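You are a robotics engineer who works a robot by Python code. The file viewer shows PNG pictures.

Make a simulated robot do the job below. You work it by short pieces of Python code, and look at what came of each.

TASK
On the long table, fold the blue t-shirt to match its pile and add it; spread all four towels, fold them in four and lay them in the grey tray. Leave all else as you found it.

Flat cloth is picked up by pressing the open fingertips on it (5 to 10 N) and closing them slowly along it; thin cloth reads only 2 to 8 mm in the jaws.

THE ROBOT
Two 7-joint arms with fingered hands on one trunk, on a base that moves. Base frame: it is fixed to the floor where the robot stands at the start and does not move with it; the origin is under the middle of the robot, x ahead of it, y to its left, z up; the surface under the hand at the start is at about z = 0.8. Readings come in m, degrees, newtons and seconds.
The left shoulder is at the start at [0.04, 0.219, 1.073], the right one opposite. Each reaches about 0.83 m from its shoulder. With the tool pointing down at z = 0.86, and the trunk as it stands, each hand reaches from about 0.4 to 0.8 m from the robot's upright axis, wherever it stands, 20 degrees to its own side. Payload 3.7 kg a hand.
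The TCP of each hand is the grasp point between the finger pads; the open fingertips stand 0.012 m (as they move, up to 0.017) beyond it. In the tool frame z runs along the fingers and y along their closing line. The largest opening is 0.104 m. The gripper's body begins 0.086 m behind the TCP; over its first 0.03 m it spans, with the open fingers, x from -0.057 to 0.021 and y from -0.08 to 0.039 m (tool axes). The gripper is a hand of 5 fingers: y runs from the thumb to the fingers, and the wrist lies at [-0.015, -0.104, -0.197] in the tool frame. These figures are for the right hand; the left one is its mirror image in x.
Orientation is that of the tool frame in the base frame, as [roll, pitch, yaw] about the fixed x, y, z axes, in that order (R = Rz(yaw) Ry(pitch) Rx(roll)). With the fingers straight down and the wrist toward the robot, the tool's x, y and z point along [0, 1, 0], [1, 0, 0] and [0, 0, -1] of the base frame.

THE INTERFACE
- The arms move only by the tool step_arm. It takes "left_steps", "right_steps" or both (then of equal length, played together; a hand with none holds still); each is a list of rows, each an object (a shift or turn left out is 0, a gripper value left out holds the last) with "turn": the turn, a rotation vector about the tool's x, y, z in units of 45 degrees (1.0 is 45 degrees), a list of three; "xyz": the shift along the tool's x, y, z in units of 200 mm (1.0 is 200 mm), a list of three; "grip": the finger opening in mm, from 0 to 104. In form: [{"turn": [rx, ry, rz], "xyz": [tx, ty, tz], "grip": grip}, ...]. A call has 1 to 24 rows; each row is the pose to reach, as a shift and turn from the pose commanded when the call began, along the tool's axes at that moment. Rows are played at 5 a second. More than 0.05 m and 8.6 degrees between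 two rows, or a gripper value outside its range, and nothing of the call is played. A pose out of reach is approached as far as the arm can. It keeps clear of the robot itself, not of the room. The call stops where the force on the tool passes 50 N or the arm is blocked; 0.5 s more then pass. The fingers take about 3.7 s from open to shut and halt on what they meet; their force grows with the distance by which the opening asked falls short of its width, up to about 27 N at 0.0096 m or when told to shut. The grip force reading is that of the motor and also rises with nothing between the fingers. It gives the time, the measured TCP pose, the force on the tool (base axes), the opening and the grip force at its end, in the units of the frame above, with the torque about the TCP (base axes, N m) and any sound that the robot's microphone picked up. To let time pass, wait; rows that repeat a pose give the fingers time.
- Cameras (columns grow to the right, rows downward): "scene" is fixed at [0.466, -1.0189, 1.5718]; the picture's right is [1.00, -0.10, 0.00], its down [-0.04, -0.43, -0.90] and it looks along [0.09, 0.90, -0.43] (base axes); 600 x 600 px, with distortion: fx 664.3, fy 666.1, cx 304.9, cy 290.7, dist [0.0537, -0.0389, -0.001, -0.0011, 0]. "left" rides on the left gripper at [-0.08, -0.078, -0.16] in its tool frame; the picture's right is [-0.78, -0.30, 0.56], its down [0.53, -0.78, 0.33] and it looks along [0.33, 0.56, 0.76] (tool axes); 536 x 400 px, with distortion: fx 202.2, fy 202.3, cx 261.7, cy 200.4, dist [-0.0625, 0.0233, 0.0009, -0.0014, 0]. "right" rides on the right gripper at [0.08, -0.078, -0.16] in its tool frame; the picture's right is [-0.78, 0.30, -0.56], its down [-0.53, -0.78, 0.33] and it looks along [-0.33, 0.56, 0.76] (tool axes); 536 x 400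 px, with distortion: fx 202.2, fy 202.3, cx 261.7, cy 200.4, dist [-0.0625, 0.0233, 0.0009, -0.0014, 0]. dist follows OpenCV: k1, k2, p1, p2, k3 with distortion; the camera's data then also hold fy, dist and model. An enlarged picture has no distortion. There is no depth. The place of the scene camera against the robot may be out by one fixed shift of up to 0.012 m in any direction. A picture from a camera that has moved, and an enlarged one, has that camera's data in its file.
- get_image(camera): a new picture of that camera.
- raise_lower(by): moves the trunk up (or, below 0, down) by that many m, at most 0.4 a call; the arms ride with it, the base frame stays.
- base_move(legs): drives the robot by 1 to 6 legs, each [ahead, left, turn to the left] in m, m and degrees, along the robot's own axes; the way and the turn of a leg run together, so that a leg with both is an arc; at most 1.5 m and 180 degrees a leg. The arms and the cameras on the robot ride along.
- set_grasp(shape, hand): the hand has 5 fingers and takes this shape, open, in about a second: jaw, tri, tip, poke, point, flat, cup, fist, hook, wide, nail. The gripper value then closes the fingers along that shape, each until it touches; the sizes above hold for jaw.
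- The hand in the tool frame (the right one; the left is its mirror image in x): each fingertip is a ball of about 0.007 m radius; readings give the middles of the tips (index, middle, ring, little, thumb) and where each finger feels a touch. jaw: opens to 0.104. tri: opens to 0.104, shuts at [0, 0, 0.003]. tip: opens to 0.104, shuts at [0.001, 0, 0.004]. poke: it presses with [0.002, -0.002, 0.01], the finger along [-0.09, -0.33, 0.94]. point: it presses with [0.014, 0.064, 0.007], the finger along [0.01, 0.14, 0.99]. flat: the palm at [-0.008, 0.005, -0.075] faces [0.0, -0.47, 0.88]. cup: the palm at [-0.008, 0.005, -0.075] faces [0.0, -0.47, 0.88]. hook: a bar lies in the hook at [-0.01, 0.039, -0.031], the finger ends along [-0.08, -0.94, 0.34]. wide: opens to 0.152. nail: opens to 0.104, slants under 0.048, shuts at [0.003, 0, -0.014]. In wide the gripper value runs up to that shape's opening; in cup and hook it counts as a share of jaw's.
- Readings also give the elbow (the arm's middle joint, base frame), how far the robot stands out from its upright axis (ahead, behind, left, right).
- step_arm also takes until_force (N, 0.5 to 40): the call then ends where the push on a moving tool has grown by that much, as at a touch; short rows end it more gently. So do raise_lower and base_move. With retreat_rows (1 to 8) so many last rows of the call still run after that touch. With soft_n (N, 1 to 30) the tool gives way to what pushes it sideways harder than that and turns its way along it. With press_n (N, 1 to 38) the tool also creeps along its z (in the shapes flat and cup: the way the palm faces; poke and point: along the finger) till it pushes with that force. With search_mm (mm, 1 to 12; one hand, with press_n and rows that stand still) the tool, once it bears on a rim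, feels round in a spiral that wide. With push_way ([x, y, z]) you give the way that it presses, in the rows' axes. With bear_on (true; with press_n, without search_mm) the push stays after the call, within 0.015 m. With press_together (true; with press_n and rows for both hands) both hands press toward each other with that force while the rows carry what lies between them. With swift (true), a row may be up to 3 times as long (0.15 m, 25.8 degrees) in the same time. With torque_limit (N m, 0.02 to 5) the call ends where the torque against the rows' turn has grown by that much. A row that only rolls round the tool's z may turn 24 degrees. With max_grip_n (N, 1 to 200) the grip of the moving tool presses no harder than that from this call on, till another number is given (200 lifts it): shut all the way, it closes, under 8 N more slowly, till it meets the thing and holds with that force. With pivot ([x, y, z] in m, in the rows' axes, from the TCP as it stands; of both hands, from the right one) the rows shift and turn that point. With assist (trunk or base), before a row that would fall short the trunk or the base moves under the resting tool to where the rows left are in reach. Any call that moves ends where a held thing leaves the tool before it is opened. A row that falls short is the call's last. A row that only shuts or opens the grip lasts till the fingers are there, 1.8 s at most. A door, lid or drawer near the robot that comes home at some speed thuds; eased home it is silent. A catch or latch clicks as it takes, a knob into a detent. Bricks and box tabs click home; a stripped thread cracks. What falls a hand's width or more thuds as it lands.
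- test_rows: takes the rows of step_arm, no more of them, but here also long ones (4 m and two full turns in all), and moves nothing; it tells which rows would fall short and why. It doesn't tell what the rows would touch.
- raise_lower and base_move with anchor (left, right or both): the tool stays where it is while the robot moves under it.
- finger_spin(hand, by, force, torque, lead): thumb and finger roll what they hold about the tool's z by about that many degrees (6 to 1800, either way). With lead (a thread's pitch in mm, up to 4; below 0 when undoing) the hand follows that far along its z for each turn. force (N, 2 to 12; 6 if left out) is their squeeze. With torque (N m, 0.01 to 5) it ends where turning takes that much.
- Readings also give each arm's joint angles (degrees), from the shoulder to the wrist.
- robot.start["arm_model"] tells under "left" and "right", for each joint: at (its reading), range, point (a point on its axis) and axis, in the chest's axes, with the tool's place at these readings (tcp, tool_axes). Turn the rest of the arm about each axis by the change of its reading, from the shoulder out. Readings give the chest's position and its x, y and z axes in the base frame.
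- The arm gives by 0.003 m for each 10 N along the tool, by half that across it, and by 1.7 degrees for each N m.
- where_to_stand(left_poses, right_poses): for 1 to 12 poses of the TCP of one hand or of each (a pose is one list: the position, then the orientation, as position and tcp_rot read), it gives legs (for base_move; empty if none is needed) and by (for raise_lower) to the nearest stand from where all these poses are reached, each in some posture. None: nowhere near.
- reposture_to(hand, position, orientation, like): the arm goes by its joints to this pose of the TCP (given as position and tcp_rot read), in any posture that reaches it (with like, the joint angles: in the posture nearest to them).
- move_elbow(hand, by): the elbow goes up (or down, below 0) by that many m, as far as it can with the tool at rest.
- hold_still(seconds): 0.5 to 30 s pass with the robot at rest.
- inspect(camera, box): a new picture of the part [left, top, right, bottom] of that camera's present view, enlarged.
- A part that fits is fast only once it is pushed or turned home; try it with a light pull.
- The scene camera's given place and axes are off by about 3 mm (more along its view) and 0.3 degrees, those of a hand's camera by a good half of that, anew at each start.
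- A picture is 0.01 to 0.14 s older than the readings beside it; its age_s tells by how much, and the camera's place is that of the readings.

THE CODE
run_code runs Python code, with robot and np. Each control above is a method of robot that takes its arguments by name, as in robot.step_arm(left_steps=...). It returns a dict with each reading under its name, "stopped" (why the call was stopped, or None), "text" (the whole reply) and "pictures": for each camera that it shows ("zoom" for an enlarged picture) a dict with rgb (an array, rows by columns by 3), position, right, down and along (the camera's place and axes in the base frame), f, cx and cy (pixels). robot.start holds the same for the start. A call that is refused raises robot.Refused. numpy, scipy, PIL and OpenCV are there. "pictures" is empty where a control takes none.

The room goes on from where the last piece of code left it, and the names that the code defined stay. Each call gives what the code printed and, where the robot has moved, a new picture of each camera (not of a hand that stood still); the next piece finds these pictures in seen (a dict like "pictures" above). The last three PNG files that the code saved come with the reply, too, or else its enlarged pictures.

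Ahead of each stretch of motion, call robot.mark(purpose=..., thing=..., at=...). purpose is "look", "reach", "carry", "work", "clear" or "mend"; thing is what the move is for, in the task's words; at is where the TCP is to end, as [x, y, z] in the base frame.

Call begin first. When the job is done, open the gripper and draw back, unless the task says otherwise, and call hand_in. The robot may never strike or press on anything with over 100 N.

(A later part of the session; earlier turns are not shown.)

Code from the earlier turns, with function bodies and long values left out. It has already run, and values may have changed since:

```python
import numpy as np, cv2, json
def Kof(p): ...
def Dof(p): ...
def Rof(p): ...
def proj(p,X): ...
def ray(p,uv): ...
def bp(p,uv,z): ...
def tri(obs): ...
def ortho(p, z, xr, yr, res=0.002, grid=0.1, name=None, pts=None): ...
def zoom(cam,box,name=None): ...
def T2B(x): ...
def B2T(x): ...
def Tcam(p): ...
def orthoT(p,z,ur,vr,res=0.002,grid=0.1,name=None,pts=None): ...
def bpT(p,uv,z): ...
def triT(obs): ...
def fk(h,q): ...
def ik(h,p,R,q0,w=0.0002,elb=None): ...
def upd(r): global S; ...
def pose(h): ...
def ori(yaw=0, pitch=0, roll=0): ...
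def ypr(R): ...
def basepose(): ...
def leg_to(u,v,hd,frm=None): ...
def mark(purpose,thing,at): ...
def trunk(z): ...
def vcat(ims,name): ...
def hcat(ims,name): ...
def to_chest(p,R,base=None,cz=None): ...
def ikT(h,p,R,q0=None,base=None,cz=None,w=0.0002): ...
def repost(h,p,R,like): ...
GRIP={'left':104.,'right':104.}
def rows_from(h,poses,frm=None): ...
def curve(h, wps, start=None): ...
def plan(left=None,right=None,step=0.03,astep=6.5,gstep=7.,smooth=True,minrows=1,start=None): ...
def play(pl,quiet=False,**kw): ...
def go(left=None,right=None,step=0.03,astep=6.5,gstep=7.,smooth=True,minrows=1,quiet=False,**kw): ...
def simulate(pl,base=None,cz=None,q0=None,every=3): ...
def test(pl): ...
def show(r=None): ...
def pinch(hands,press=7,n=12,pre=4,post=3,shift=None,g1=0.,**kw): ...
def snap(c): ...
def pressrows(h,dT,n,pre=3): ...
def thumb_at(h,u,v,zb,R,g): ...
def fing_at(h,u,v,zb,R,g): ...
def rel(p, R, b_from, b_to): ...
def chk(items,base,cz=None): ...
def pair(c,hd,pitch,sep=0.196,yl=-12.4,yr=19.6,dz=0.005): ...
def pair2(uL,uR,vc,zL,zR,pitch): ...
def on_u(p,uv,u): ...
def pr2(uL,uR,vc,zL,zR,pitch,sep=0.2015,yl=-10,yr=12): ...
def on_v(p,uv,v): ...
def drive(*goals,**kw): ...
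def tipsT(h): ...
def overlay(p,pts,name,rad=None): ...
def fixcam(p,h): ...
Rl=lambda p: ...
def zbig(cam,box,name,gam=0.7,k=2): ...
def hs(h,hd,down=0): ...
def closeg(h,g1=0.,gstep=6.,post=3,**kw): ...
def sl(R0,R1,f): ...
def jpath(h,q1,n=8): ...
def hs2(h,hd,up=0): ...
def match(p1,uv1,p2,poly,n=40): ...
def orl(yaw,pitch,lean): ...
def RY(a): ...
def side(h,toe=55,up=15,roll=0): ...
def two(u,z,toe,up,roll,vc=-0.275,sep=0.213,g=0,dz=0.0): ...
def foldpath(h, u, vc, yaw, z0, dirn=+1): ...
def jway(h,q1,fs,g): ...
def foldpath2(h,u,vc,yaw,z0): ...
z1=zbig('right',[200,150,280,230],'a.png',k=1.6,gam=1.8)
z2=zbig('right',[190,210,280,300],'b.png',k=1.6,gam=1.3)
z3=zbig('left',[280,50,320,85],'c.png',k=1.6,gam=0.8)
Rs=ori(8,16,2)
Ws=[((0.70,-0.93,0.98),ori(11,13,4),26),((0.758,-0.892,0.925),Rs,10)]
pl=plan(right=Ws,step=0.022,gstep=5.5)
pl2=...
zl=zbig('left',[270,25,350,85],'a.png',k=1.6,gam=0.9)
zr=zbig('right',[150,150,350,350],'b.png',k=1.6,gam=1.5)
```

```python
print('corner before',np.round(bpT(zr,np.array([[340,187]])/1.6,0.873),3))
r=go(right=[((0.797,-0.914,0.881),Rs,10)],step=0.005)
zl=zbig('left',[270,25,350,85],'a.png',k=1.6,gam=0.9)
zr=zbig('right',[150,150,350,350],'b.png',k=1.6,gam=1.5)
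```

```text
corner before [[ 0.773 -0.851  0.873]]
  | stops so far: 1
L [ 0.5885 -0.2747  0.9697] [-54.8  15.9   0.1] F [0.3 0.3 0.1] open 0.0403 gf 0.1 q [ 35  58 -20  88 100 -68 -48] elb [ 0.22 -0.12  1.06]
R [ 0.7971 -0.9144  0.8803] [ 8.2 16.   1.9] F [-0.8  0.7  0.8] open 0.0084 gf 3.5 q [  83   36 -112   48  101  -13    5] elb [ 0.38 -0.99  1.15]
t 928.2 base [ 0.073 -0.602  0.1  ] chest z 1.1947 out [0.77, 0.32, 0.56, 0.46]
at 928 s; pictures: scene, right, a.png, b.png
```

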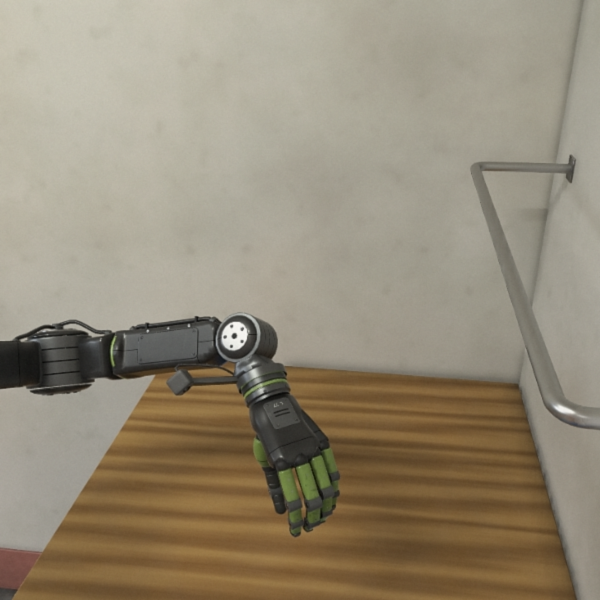

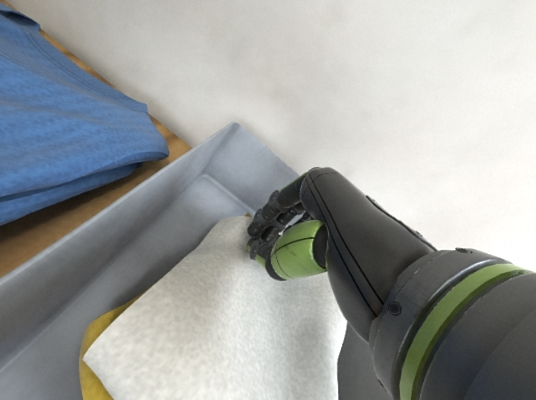

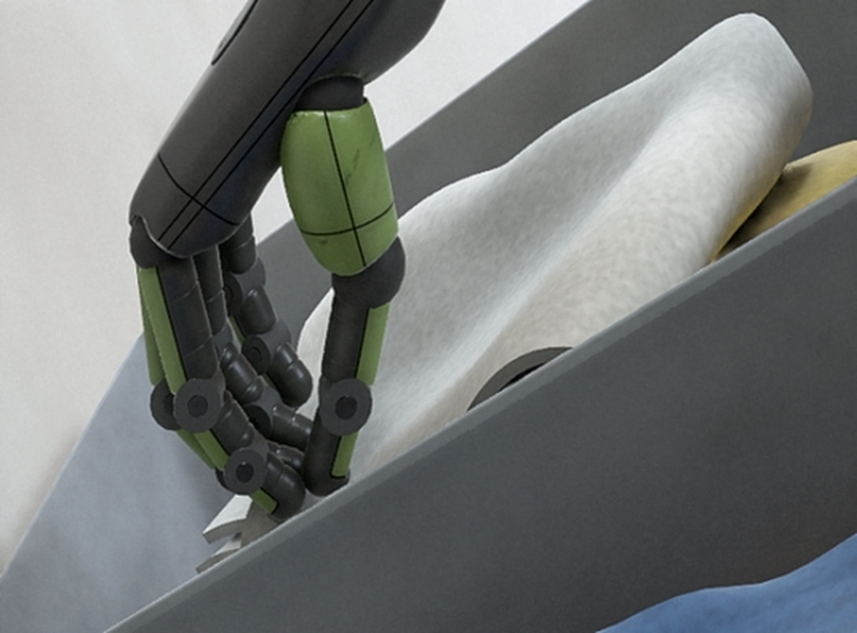

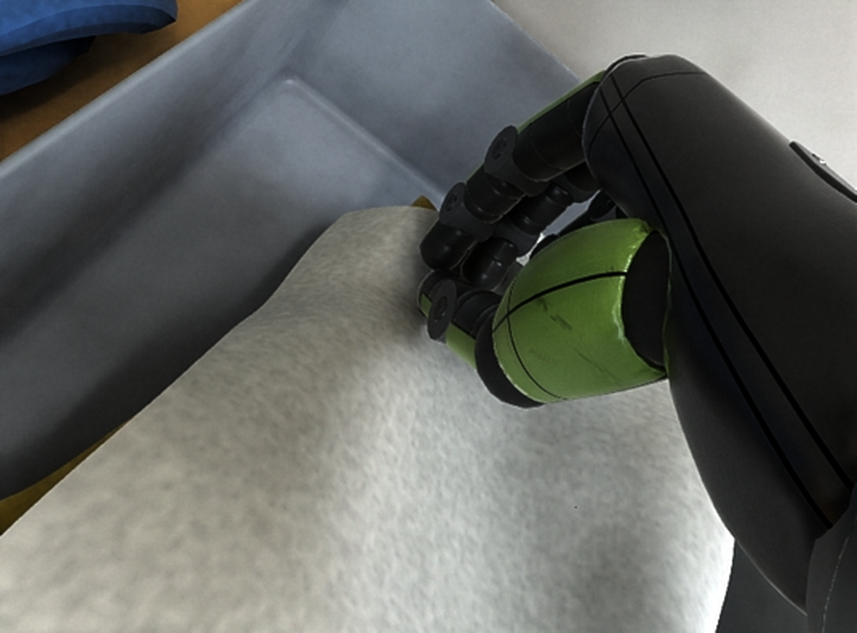

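```python
mark('clear','white towel',(0.64,-0.98,1.03))
GRIP['right']=9.
pl=plan(right=[((0.799,-0.914,0.90),Rs,13),((0.79,-0.92,0.95),ori(8,14,2),24),((0.70,-0.975,1.015),ori(9,2,2),44),((0.665,-1.0,1.03),ori(10,-2,2),50)],step=0.02,gstep=5);simulate(pl,every=4);test(pl)
r=play(pl)
zl=zbig('left',[270,15,370,90],'a.png',k=1.6,gam=0.9)
zr=zbig('right',[100,120,300,320],'b.png',k=1.6,gam=1.5)
C=orthoT(snap('right'),0.88,(0.55,0.97),(-1.13,-0.78),0.0006,0.05,name='c.png')
```

```text
r 0 [ 0.799 -0.914  0.893] [  85   36 -114   50  100  -14    8] elb [ 0.38 -0.99  1.16] 
r 4 [ 0.786 -0.923  0.959] [  94   41 -113   58   97  -24   11] elb [ 0.37 -1.01  1.2 ] 
r 8 [ 0.713 -0.967  1.009] [ 104   53 -114   71   99  -41    8] elb [ 0.32 -1.06  1.24] 
r 12 [ 0.665 -1.     1.03 ] [ 110   60 -114   75  101  -51    3] elb [ 0.28 -1.08  1.25] 
every row is in reach
right fingertips at the last pose, as now bent (base frame): [[0.417, -1.124, 1.027], [0.417, -1.141, 1.026], [0.413, -1.156, 1.028], [0.415, -1.173, 1.04], [0.403, -1.128, 1.029]]
  | stops so far: 1
L [ 0.5887 -0.2754  0.9697] [-54.8  15.9   0.1] F [-0.2 -0.  -0.1] open 0.0403 gf 0.0 q [ 35  58 -20  87 100 -68 -48] elb [ 0.23 -0.11  1.06]
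R [ 0.6645 -1.0005  1.0295] [10.  -1.9  2.4] F [-0.1  0.3 -0.2] open 0.049 gf 0.1 q [ 110   60 -114   74  102  -51    3] elb [ 0.28 -1.08  1.25]
t 931.5 base [ 0.073 -0.602  0.1  ] chest z 1.1957 out [0.66, 0.32, 0.55, 0.55]
at 932 s; pictures: scene, right, a.png, b.png, c.png
```

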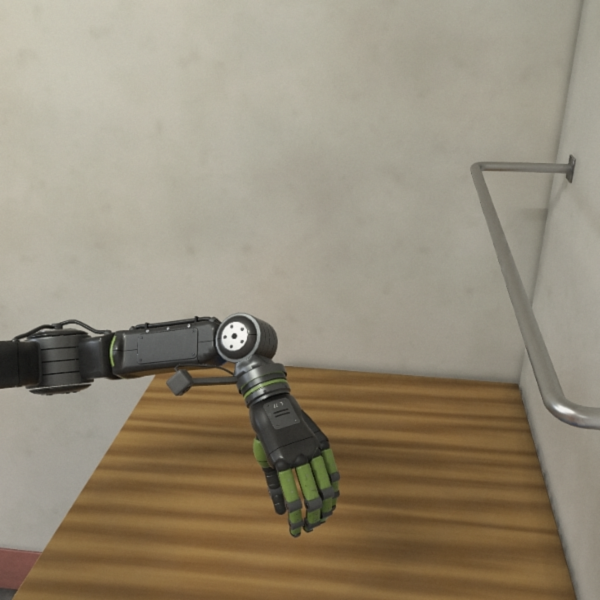

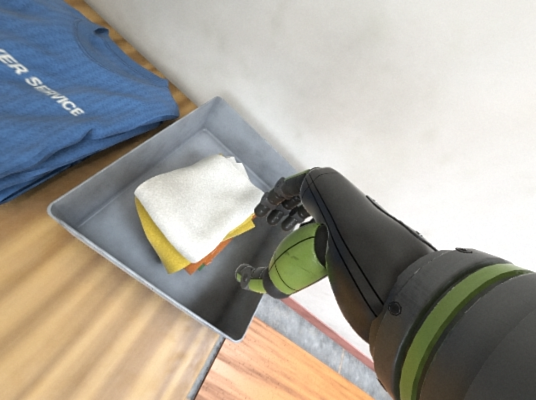

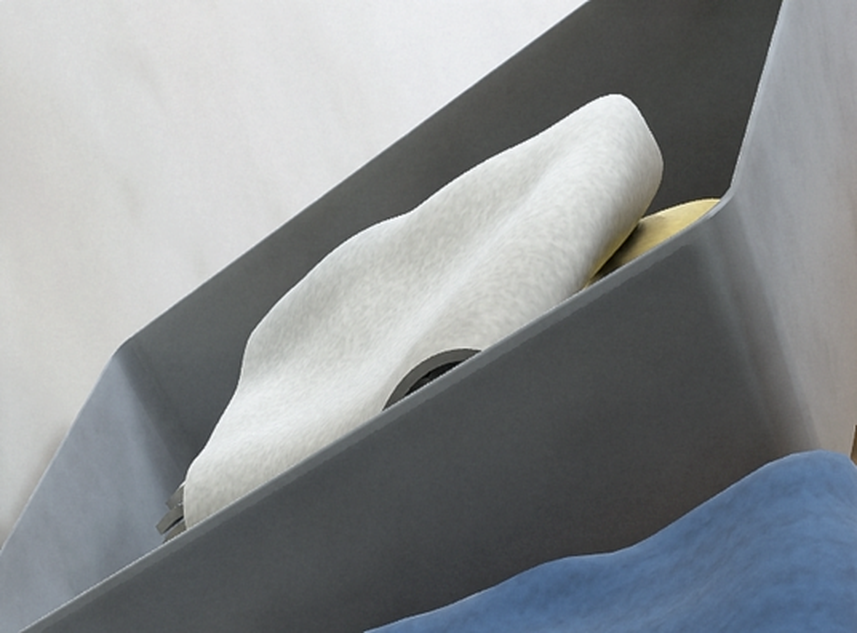

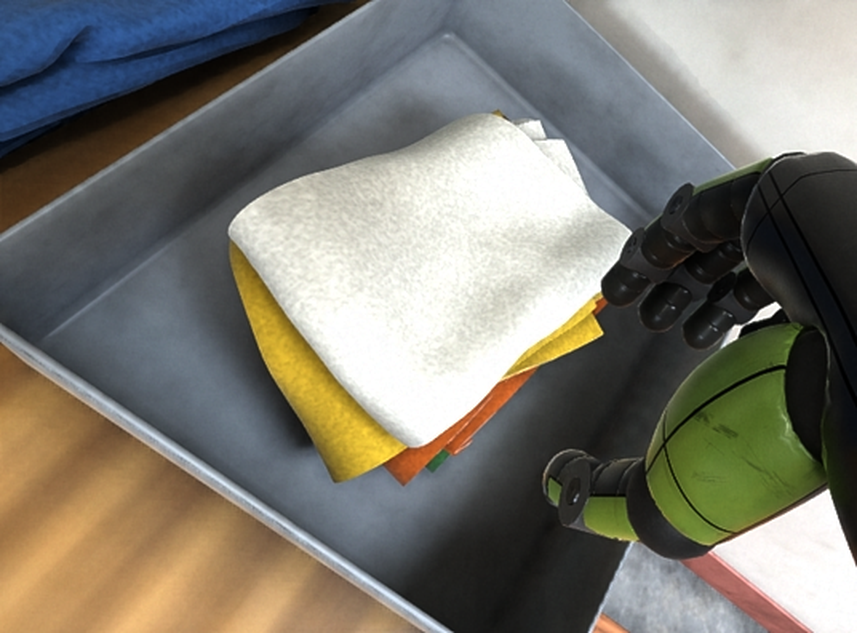

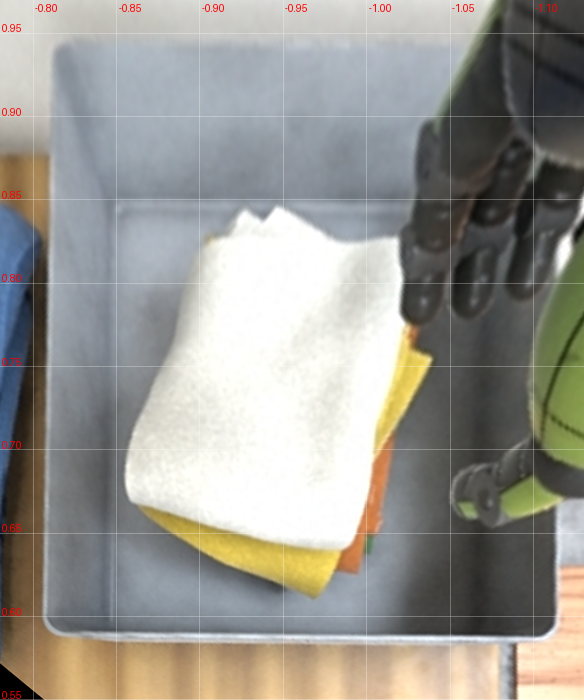

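```python
z1=zbig('right',[195,135,275,215],'a.png',k=1.6,gam=2.0)
z3=zbig('left',[275,55,315,90],'c.png',k=1.6,gam=0.8)
print('orange corner',np.round(bpT(zr,np.array([[403,485]])/1.6,0.825),3),'green',np.round(bpT(zr,np.array([[433,472]])/1.6,0.805),3))
print('before orange',np.round(bpT(z2,np.array([[268,553]])/1.6,0.825),3),'green',np.round(bpT(z2,np.array([[314,526]])/1.6,0.805),3))
print('tray rim corners',np.round(bpT(seen['right'],np.array([[47,210],[218,96],[240,342]]),0.893),3))
```

```text
orange corner [[ 0.633 -1.004  0.825]] green [[ 0.651 -1.017  0.805]]
before orange [[ 0.634 -1.014  0.825]] green [[ 0.653 -1.024  0.805]]
tray rim corners [[ 0.591 -0.816  0.893]
 [ 0.927 -0.819  0.893]
 [ 0.589 -1.107  0.893]]
at 932 s; pictures: a.png, c.png
```

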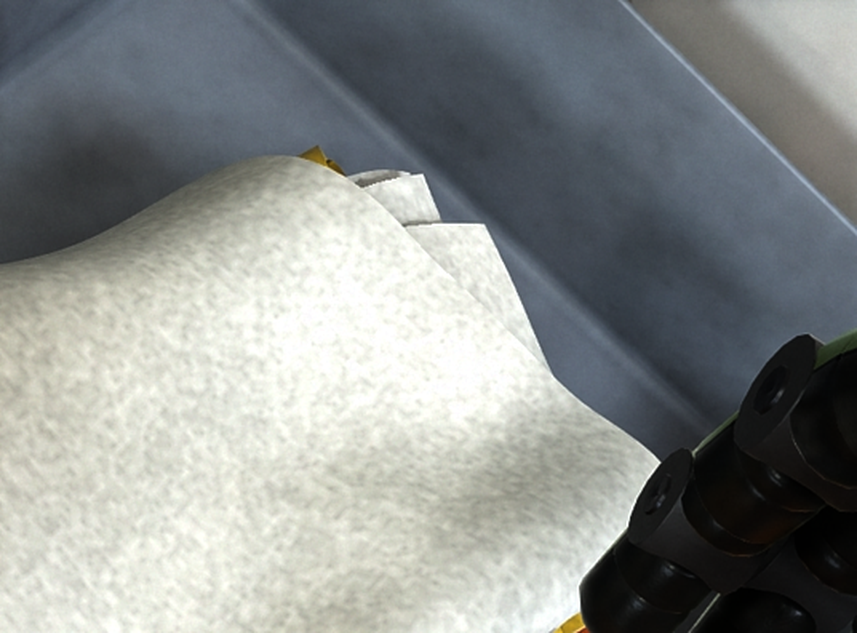

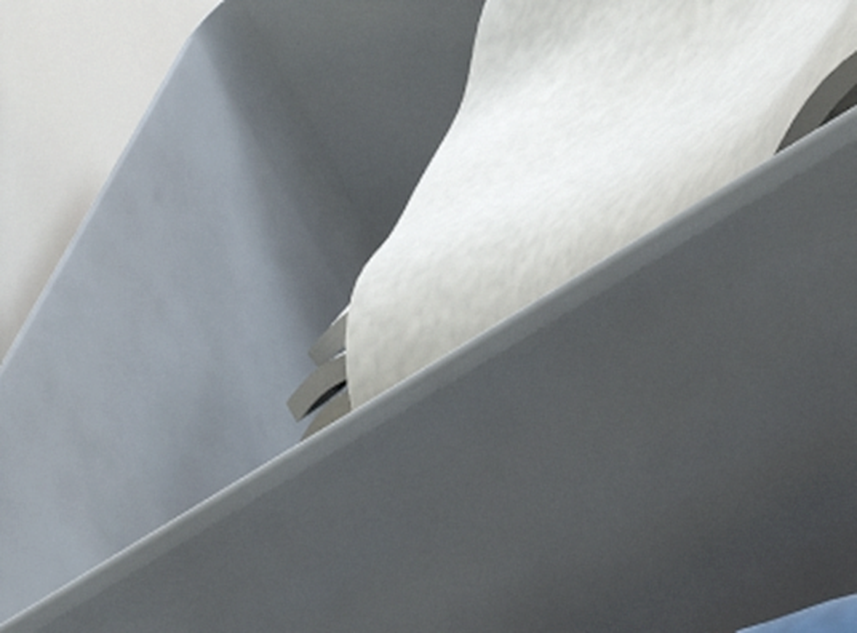

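```python
for nm,a,b in [('2nd',(309,353),(485,224)),('3rd',(288,403),(424,174)),('4th',(295,445),(411,172))]:
    print(nm,triT([(z3,np.array(a)/1.6),(z1,np.array(b)/1.6)]))
for v_ in (-0.88,-0.89,-0.90): print(v_,np.round(on_v(z3,np.array([[351,410],[347,330]])/1.6,v_),3).tolist())
for zz in (0.86,0.87,0.88): print(zz,np.round(bpT(z1,np.array([[190,182],[240,160],[290,155],[345,176],[410,228]])/1.6,zz),3).tolist())
```

```text
2nd (array([ 0.8617, -0.9469,  0.8663]), [0.0029, 0.0029])
3rd (array([ 0.8598, -0.9264,  0.8667]), [0.0028, 0.0028])
4th (array([ 0.8622, -0.9234,  0.86  ]), [0.0022, 0.0022])
-0.88 [[0.825, -0.88, 0.876], [0.817, -0.88, 0.889]]
-0.89 [[0.831, -0.89, 0.873], [0.823, -0.89, 0.886]]
-0.9 [[0.836, -0.9, 0.869], [0.828, -0.9, 0.883]]
0.86 [[0.81, -0.887, 0.86], [0.825, -0.892, 0.86], [0.837, -0.899, 0.86], [0.843, -0.913, 0.86], [0.845, -0.934, 0.86]]
0.87 [[0.803, -0.889, 0.87], [0.818, -0.893, 0.87], [0.829, -0.9, 0.87], [0.836, -0.913, 0.87], [0.837, -0.934, 0.87]]
0.88 [[0.796, -0.891, 0.88], [0.81, -0.895, 0.88], [0.821, -0.902, 0.88], [0.828, -0.914, 0.88], [0.829, -0.934, 0.88]]
at 932 s; pictures: none, as the robot has not moved
```

```python
for v_ in (-0.995,-1.01): print(v_,np.round(on_v(zl,np.array([[245,360],[280,300],[330,252],[410,212],[520,140]])/1.6,v_),3).tolist())
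print('right edge',np.round(bpT(zr,np.array([[630,236],[600,290],[545,335],[505,378],[470,415],[420,447]])/1.6,0.872),3).tolist())
print('far corner',triT([(zl,np.array([245,360])/1.6),(zr,np.array([622,228])/1.6)]))
z4=zbig('right',[200,180,270,250],'a.png',k=1.6,gam=2.2)
for o_ in [(8,16,-10),(8,20,-6),(0,18,-8),(-10,20,-8)]:
    Rs=ori(*o_)
    pl2=plan(right=[((0.74,-0.995,0.97),Rs,24),((0.79,-0.988,0.915),Rs,10),((0.79,-0.988,0.888),Rs,10),((0.79,-1.025,0.886),Rs,10),((0.785,-1.025,0.94),Rs,14)],step=0.025,smooth=False);print(o_);simulate(pl2,every=4)
```

```text
-0.995 [[0.825, -0.995, 0.886], [0.799, -0.995, 0.898], [0.773, -0.995, 0.902], [0.738, -0.995, 0.897], [0.692, -0.995, 0.896]]
-1.01 [[0.832, -1.01, 0.882], [0.806, -1.01, 0.894], [0.779, -1.01, 0.898], [0.744, -1.01, 0.893], [0.697, -1.01, 0.891]]
right edge [[0.83, -1.022, 0.872], [0.782, -1.025, 0.872], [0.734, -1.012, 0.872], [0.699, -1.007, 0.872], [0.672, -1.003, 0.872], [0.645, -0.992, 0.872]]
far corner (array([ 0.8296, -1.0125,  0.8791]), [0.004, 0.004])
(8, 16, -10)
r 0 [ 0.677 -1.     1.02 ] [ 108   60 -115   76   98  -46    6] elb [ 0.29 -1.08  1.24] 
r 4 [ 0.751 -0.993  0.958] [  92   53 -109   72   60  -26   34] elb [ 0.32 -1.06  1.2 ] 
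r 8 [ 0.79  -1.023  0.886] [ 77  42 -99  45  84 -18   2] elb [ 0.36 -1.02  1.14] 
r 11 [ 0.785 -1.025  0.94 ] [  84   47 -100   53   79  -23    8] elb [ 0.34 -1.04  1.17] 
(8, 20, -6)
r 0 [ 0.677 -1.     1.02 ] [ 108   60 -114   76   98  -45    6] elb [ 0.28 -1.08  1.24] 
r 4 [ 0.751 -0.993  0.958] [  88   56 -104   72   60  -21   33] elb [ 0.31 -1.07  1.19] 
r 8 [ 0.79  -1.023  0.886] [ 73  44 -92  45  96 -15 -12] elb [ 0.35 -1.02  1.13] 
r 11 [ 0.785 -1.025  0.94 ] [ 81  49 -95  54  87 -19   0] elb [ 0.33 -1.05  1.16] 
(0, 18, -8)
r 0 [ 0.677 -1.     1.02 ] [ 109   60 -116   76   97  -45    8] elb [ 0.28 -1.08  1.25] 
r 4 [ 0.751 -0.994  0.958] [  89   54 -104   75   46  -32   51] elb [ 0.32 -1.06  1.19] 
r 8 [ 0.79  -1.023  0.886] [  81   43 -108   49   58  -17   40] elb [ 0.36 -1.02  1.15] 
r 11 [ 0.785 -1.025  0.94 ] [  87   47 -108   57   61  -23   37] elb [ 0.34 -1.04  1.18] 
(-10, 20, -8)
r 0 [ 0.674 -1.     1.022] [ 110   60 -116   77   96  -46   10] elb [ 0.28 -1.08  1.25] 
r 4 [ 0.731 -0.996  0.977] [  94   55 -108   82   42  -42   62] elb [ 0.31 -1.07  1.2 ] 
r 8 [ 0.79  -0.998  0.887] [  80   41 -106   57   32  -31   71] elb [ 0.36 -1.01  1.15] 
r 12 [ 0.785 -1.025  0.94 ] [  87   46 -107   61   41  -32   62] elb [ 0.35 -1.03  1.18]
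at 932 s; pictures: a.png
```

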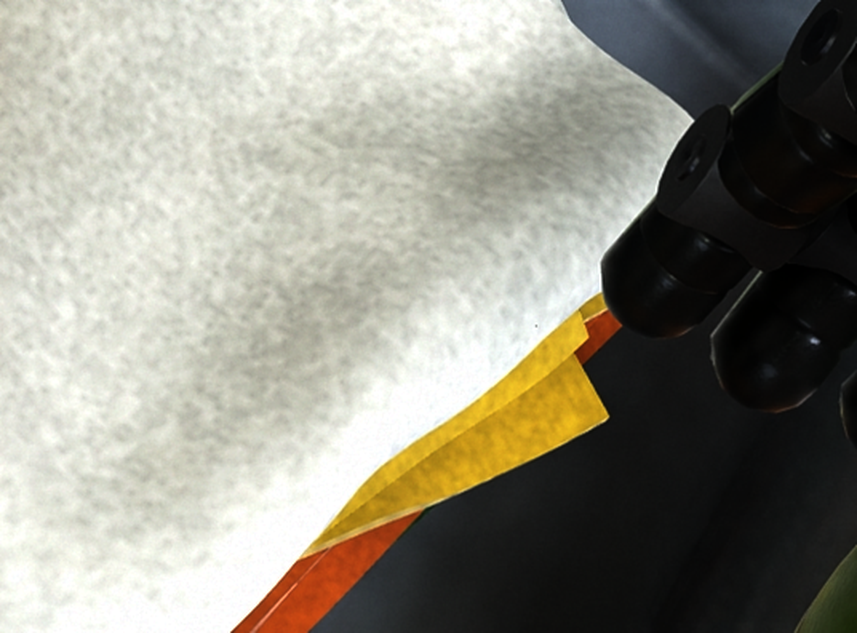

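```python
mark('work','white towel',(0.786,-1.03,0.892))
Rs=ori(-5,18,-8)
pl=plan(right=[((0.745,-0.997,0.975),ori(-2,13,-5),24),((0.785,-0.995,0.925),Rs,10),((0.787,-0.995,0.894),Rs,10)],step=0.018,gstep=5.5);test(pl)
r=play(pl)
zl=zbig('left',[270,15,370,90],'a.png',k=1.6,gam=0.9)
zr=zbig('right',[120,130,340,350],'b.png',k=1.6,gam=1.8)
```

```text
every row is in reach
right fingertips at the last pose, as now bent (base frame): [[0.561, -1.158, 0.9], [0.555, -1.174, 0.902], [0.549, -1.189, 0.908], [0.542, -1.2, 0.922], [0.5, -1.144, 0.881]]
  | stops so far: 1
L [ 0.5888 -0.2751  0.9696] [-54.8  15.9   0.1] F [ 0.4  0.2 -0.1] open 0.0403 gf 0.1 q [ 34  58 -20  88 100 -68 -48] elb [ 0.22 -0.12  1.06]
R [ 0.7878 -0.995   0.8938] [-4.8 17.8 -8. ] F [-0.6  0.1  0.5] open 0.0084 gf 0.0 q [  88   40 -119   57   43  -24   67] elb [ 0.36 -1.01  1.18]
t 934.2 base [ 0.073 -0.602  0.1  ] chest z 1.1957 out [0.76, 0.32, 0.55, 0.48]
at 934 s; pictures: scene, right, a.png, b.png
```

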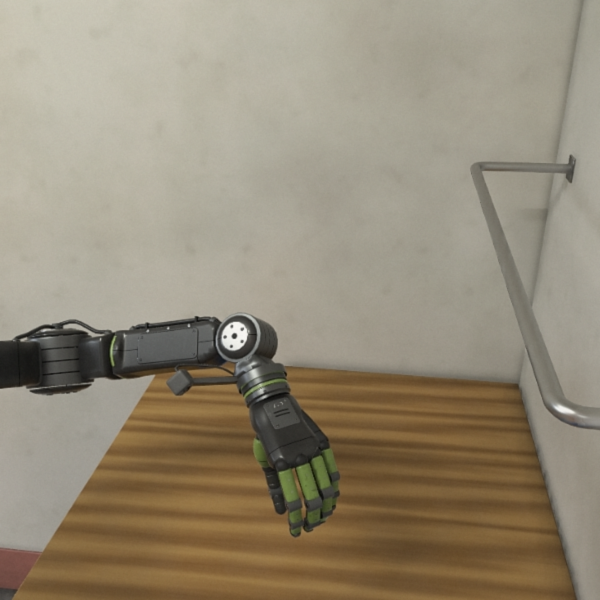

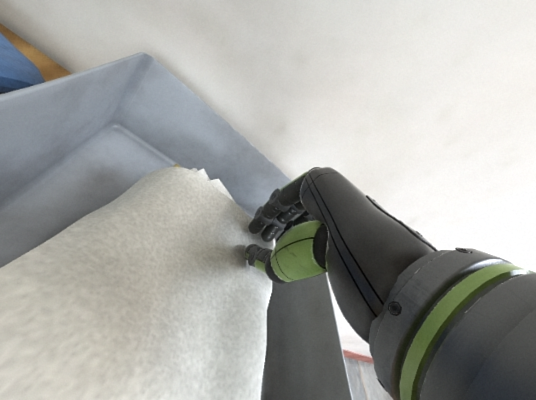

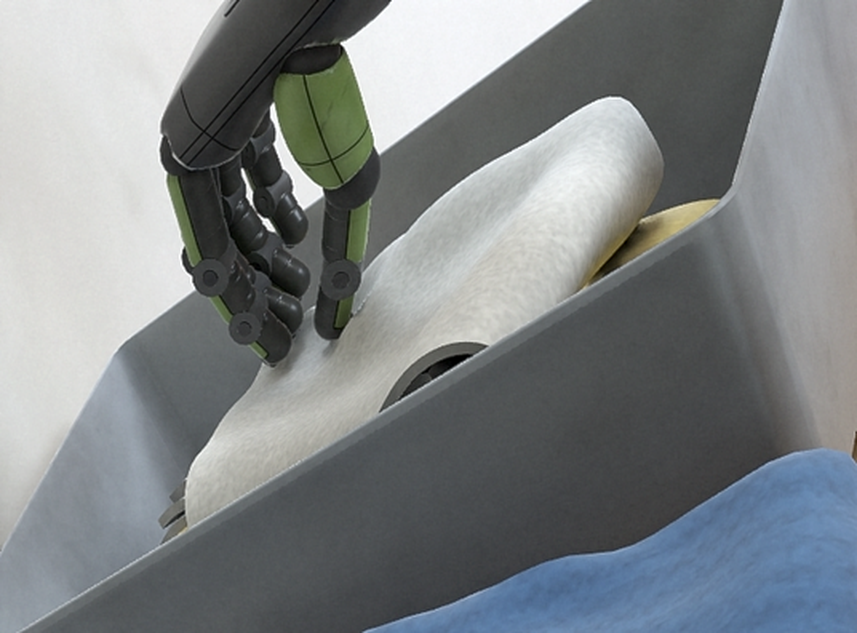

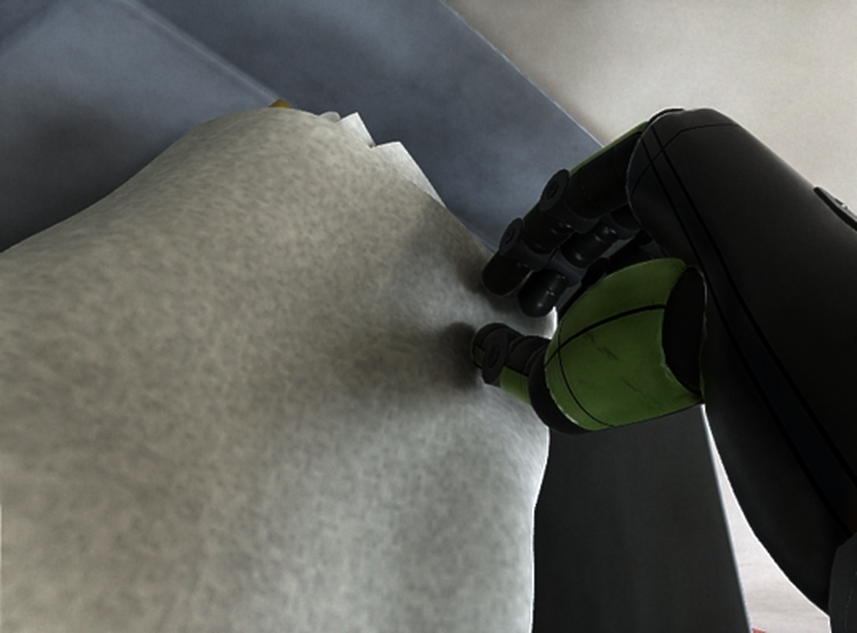

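```python
zr_a=zr
r=go(right=[((0.787,-1.013,0.893),Rs,10)],step=0.004,quiet=True)
zl=zbig('left',[270,15,370,90],'a.png',k=1.6,gam=0.9)
zr=zbig('right',[120,130,340,350],'b.png',k=1.6,gam=1.8)
O=hcat([orthoT(zr_a,0.868,(0.70,0.90),(-1.06,-0.84),0.0004,0.02),orthoT(zr,0.868,(0.70,0.90),(-1.06,-0.84),0.0004,0.02)],'c.png')
```

```text
at 936 s; pictures: scene, right, a.png, b.png, c.png
```

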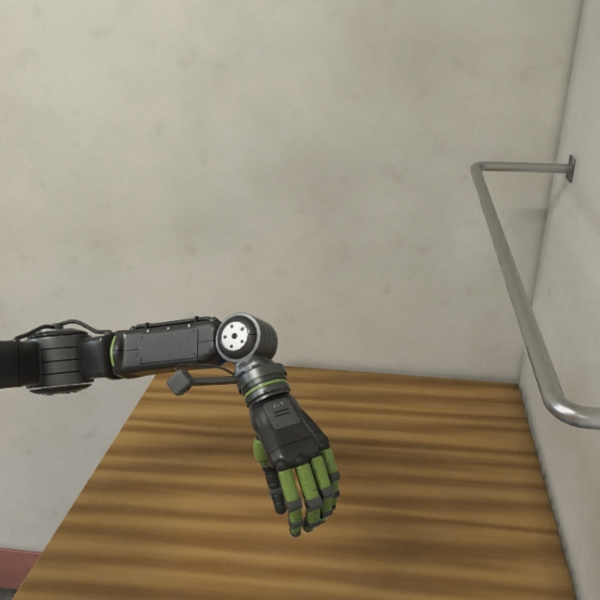

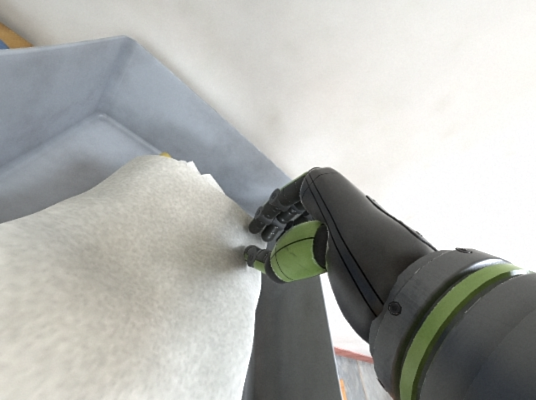

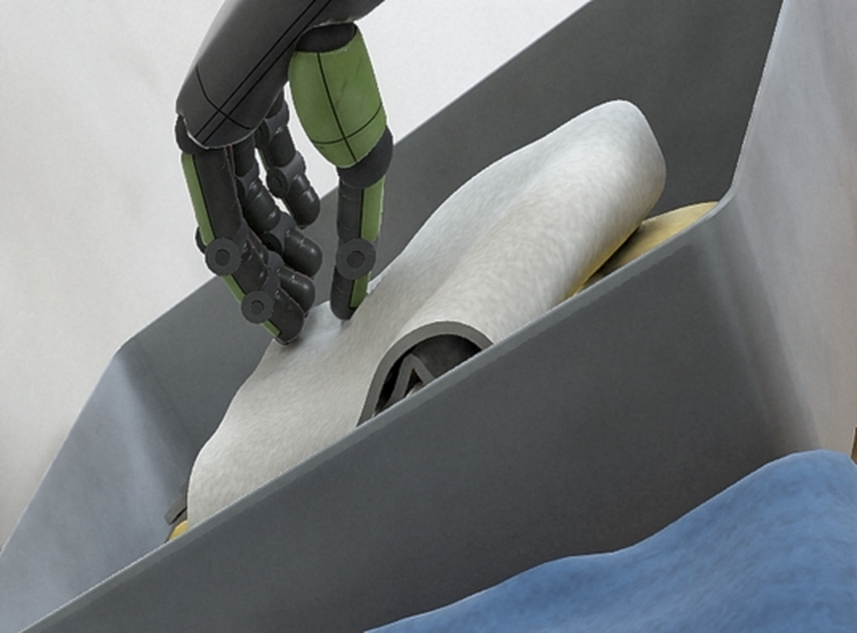

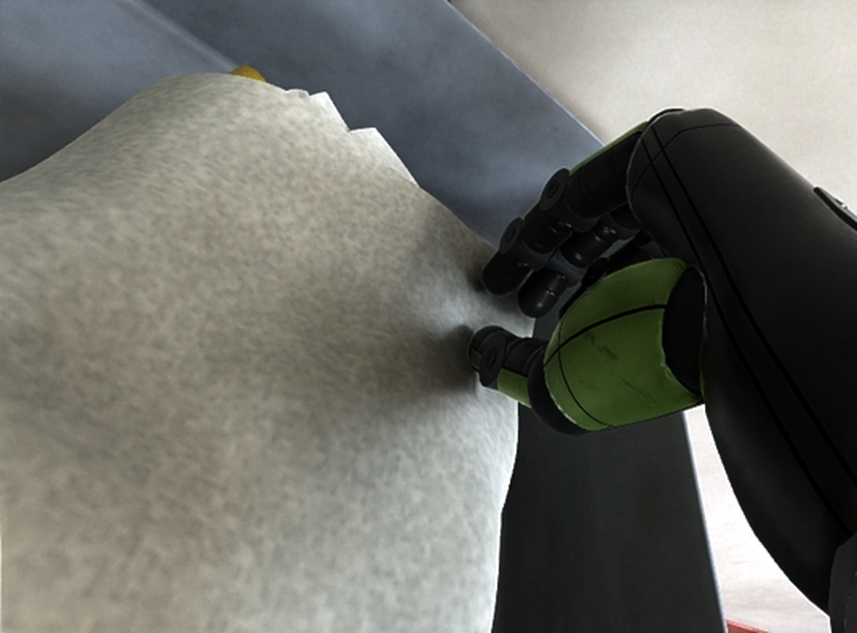

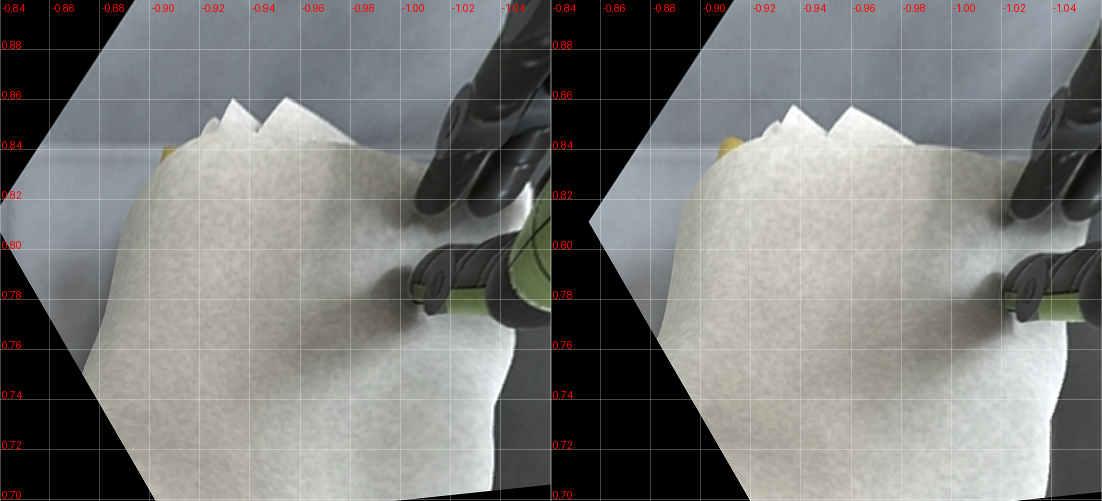

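```python
mark('clear','white towel',(0.58,-0.98,1.06))
GRIP['right']=9.
pl=plan(right=[((0.787,-1.012,0.925),Rs,14),((0.765,-1.005,0.98),ori(0,13,-4),28),((0.66,-0.995,1.045),ori(6,2,0),50),((0.59,-0.985,1.06),ori(8,2,0),60)],step=0.022,gstep=5.5);simulate(pl,every=4);test(pl)
r=play(pl)
zl=zbig('left',[270,15,370,90],'a.png',k=1.6,gam=0.9)
zr=zbig('right',[140,110,300,270],'b.png',k=1.6,gam=1.5)
C=orthoT(snap('right'),0.88,(0.5,0.97),(-1.13,-0.42),0.0008,0.05,name='c.png')
```

```text
r 0 [ 0.787 -1.013  0.907] [  89   42 -120   56   47  -22   63] elb [ 0.36 -1.02  1.18] 
r 4 [ 0.766 -1.005  0.979] [  97   49 -114   63   76  -29   29] elb [ 0.34 -1.05  1.22] 
r 8 [ 0.677 -0.997  1.039] [ 108   62 -111   81   88  -48   17] elb [ 0.28 -1.09  1.24] 
r 12 [ 0.604 -0.987  1.058] [ 114   73 -109   98   85  -55   20] elb [ 0.22 -1.12  1.24] 
r 13 [ 0.59  -0.985  1.06 ] [ 115   75 -109  101   84  -56   20] elb [ 0.21 -1.12  1.23] 
every row is in reach
right fingertips at the last pose, as now bent (base frame): [[0.352, -1.09, 1.056], [0.351, -1.107, 1.056], [0.35, -1.124, 1.06], [0.35, -1.139, 1.072], [0.327, -1.094, 1.056]]
  | stops so far: 1
L [ 0.589  -0.2758  0.9696] [-54.8  15.9   0.1] F [ 0.5 -0.1 -0.2] open 0.0403 gf 0.0 q [ 35  58 -20  87 100 -68 -48] elb [ 0.23 -0.12  1.06]
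R [ 0.5897 -0.984   1.0587] [ 7.9  2.4 -0.2] F [-0.3  0.2 -0.2] open 0.0612 gf 0.0 q [ 123   74 -119  101   86  -54   21] elb [ 0.2  -1.12  1.24]
t 939.2 base [ 0.073 -0.602  0.1  ] chest z 1.1944 out [0.59, 0.32, 0.55, 0.59]
at 939 s; pictures: scene, right, a.png, b.png, c.png
```

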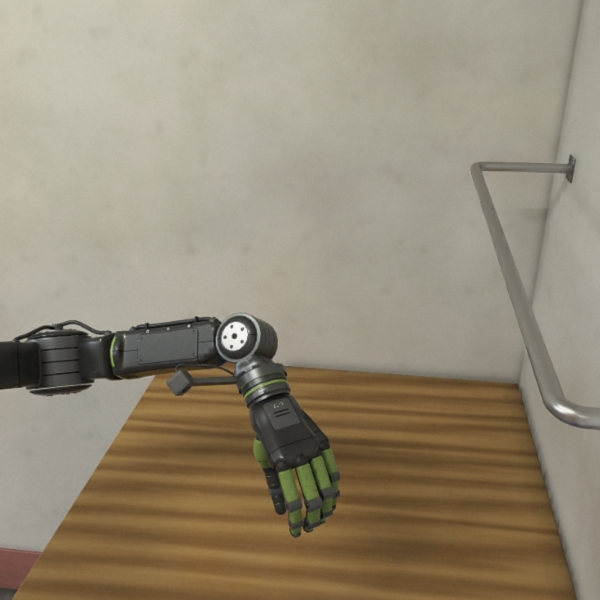

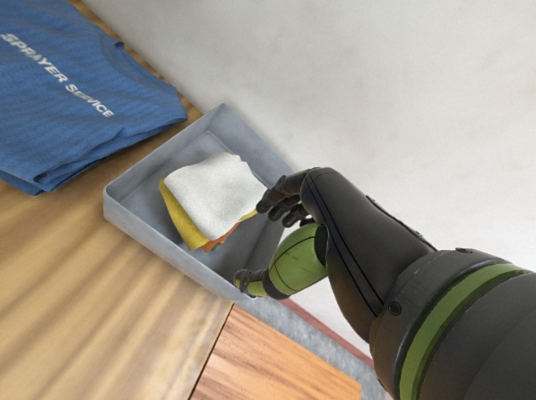

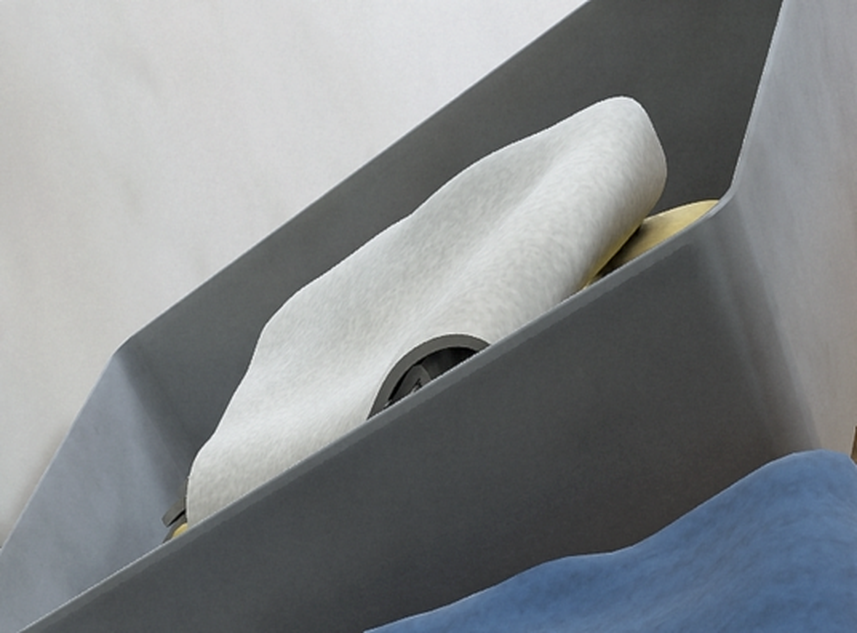

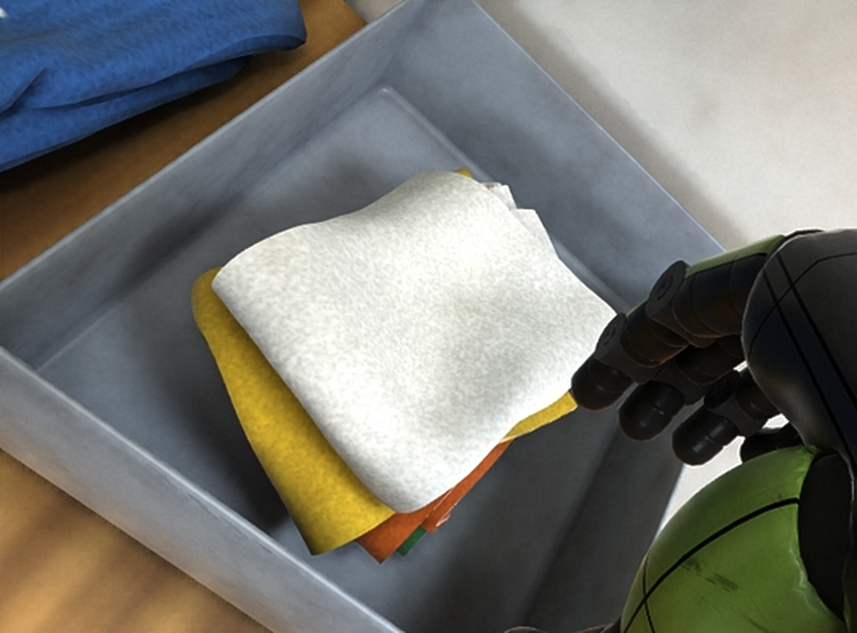

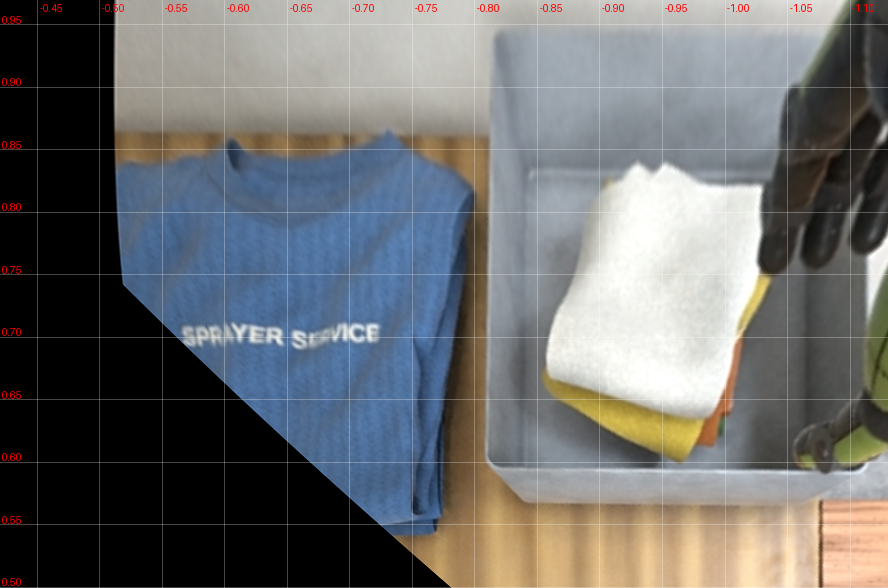

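```python
mark('look','white towel',(0.60,-0.47,1.12))
pl=plan(left=[((0.60,-0.36,1.06),ori(-58,10),50),((0.60,-0.47,1.12),ori(-62,4),60)],step=0.03);simulate(pl,every=3);test(pl)
r=play(pl)
p_=snap('left');x,y=proj(p_,T2B(np.array([0.76,-0.93,0.87])))[0];print(x,y)
zl=zbig('left',[x-50,y-38,x+50,y+38],'a.png',k=1.8,gam=0.9)
x,y=proj(p_,T2B(np.array([0.83,-0.91,0.865])))[0]
z5=zbig('left',[x-24,y-18,x+24,y+18],'b.png',k=1.6,gam=0.9)
```

```text
l 0 [ 0.591 -0.287  0.985] [ 38  57 -22  89  98 -70 -45] elb [ 0.24 -0.12  1.06] 
l 3 [ 0.6   -0.346  1.049] [ 53  51 -28  92  91 -79 -31] elb [ 0.29 -0.14  1.08] 
l 6 [ 0.6   -0.43   1.103] [ 68  39 -36  92  85 -88 -18] elb [ 0.35 -0.19  1.11] 
l 8 [ 0.6  -0.47  1.12] [ 73  34 -39  90  84 -90 -14] elb [ 0.38 -0.22  1.13] 
every row is in reach
left fingertips at the last pose, as now bent (base frame): [[0.472, -0.626, 1.118], [0.489, -0.622, 1.118], [0.505, -0.619, 1.122], [0.519, -0.615, 1.134], [0.464, -0.572, 1.115]]
  | stops so far: 1
L [ 0.6    -0.4698  1.1203] [-61.9   3.8   0. ] F [ 0.5 -0.1 -0.1] open 0.0588 gf 0.1 q [ 73  34 -39  90  84 -90 -14] elb [ 0.37 -0.21  1.13]
R [ 0.5895 -0.985   1.0584] [ 7.9  2.4 -0.2] F [ 0.3  0.4 -0.3] open 0.0612 gf 0.1 q [ 123   74 -119  101   86  -54   21] elb [ 0.2  -1.12  1.24]
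t 942.2 base [ 0.073 -0.602  0.1  ] chest z 1.1942 out [0.6, 0.32, 0.46, 0.59]
287.14658893947654 115.46399043913988
at 942 s; pictures: scene, left, a.png, b.png
```

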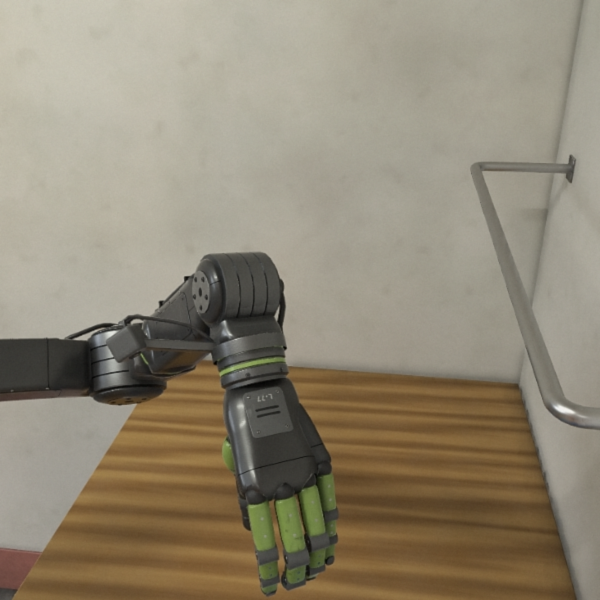

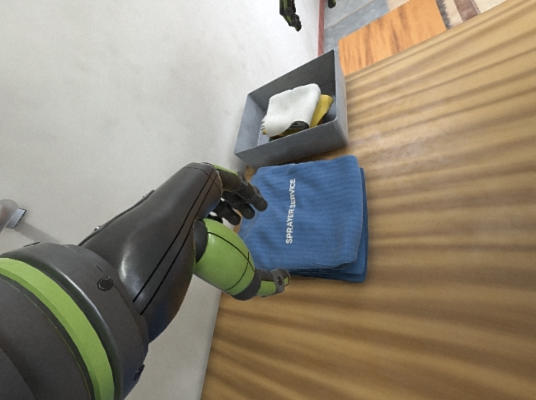

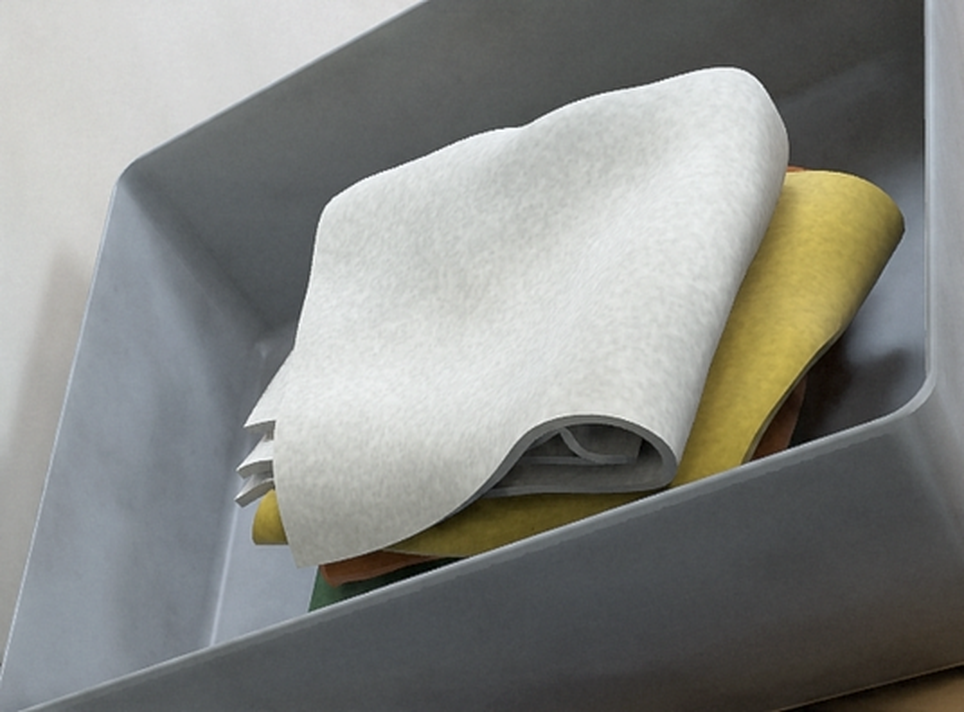

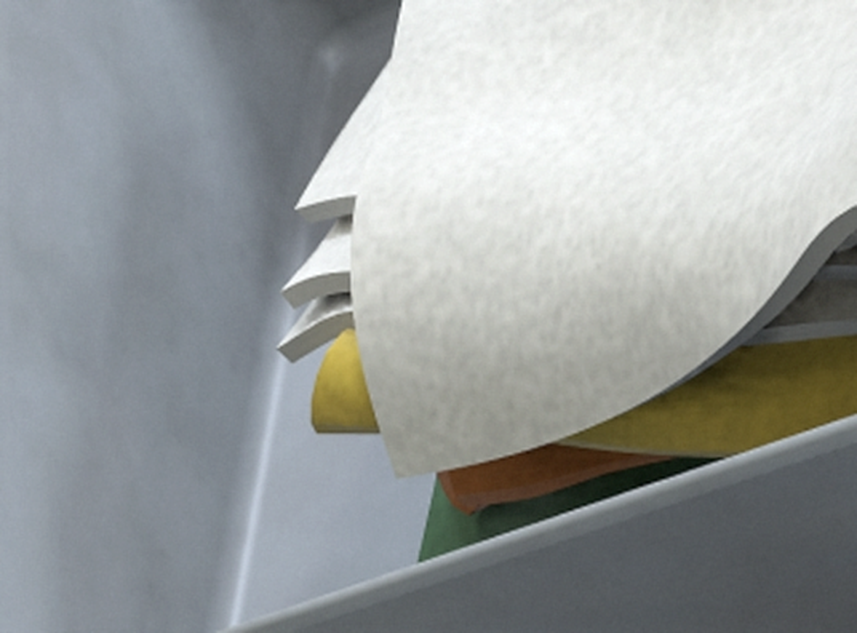

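```python
z6=zbig('right',[205,135,275,205],'b.png',k=1.6,gam=2.0)
for v_ in (-0.88,-0.89,-0.90): print(v_,np.round(on_v(z5,np.array([[397,477]])/1.6,v_),3).tolist())
for zz in (0.86,0.87): print(zz,np.round(bpT(z5,np.array([[297,208],[283,291],[278,349]])/1.6,zz),3).tolist())
z7=zbig('right',[150,150,230,230],'a.png',k=1.6,gam=1.3)
print(np.round(B2T(z5['position']),3),np.round(B2T(z6['position']),3))
```

```text
-0.88 [[0.838, -0.88, 0.859]]
-0.89 [[0.845, -0.89, 0.849]]
-0.9 [[0.853, -0.9, 0.84]]
0.86 [[0.875, -0.964, 0.86], [0.875, -0.941, 0.86], [0.873, -0.926, 0.86]]
0.87 [[0.866, -0.951, 0.87], [0.865, -0.929, 0.87], [0.864, -0.914, 0.87]]
[ 0.488 -0.43   1.274] [ 0.495 -0.918  1.216]
at 942 s; pictures: b.png, a.png
```

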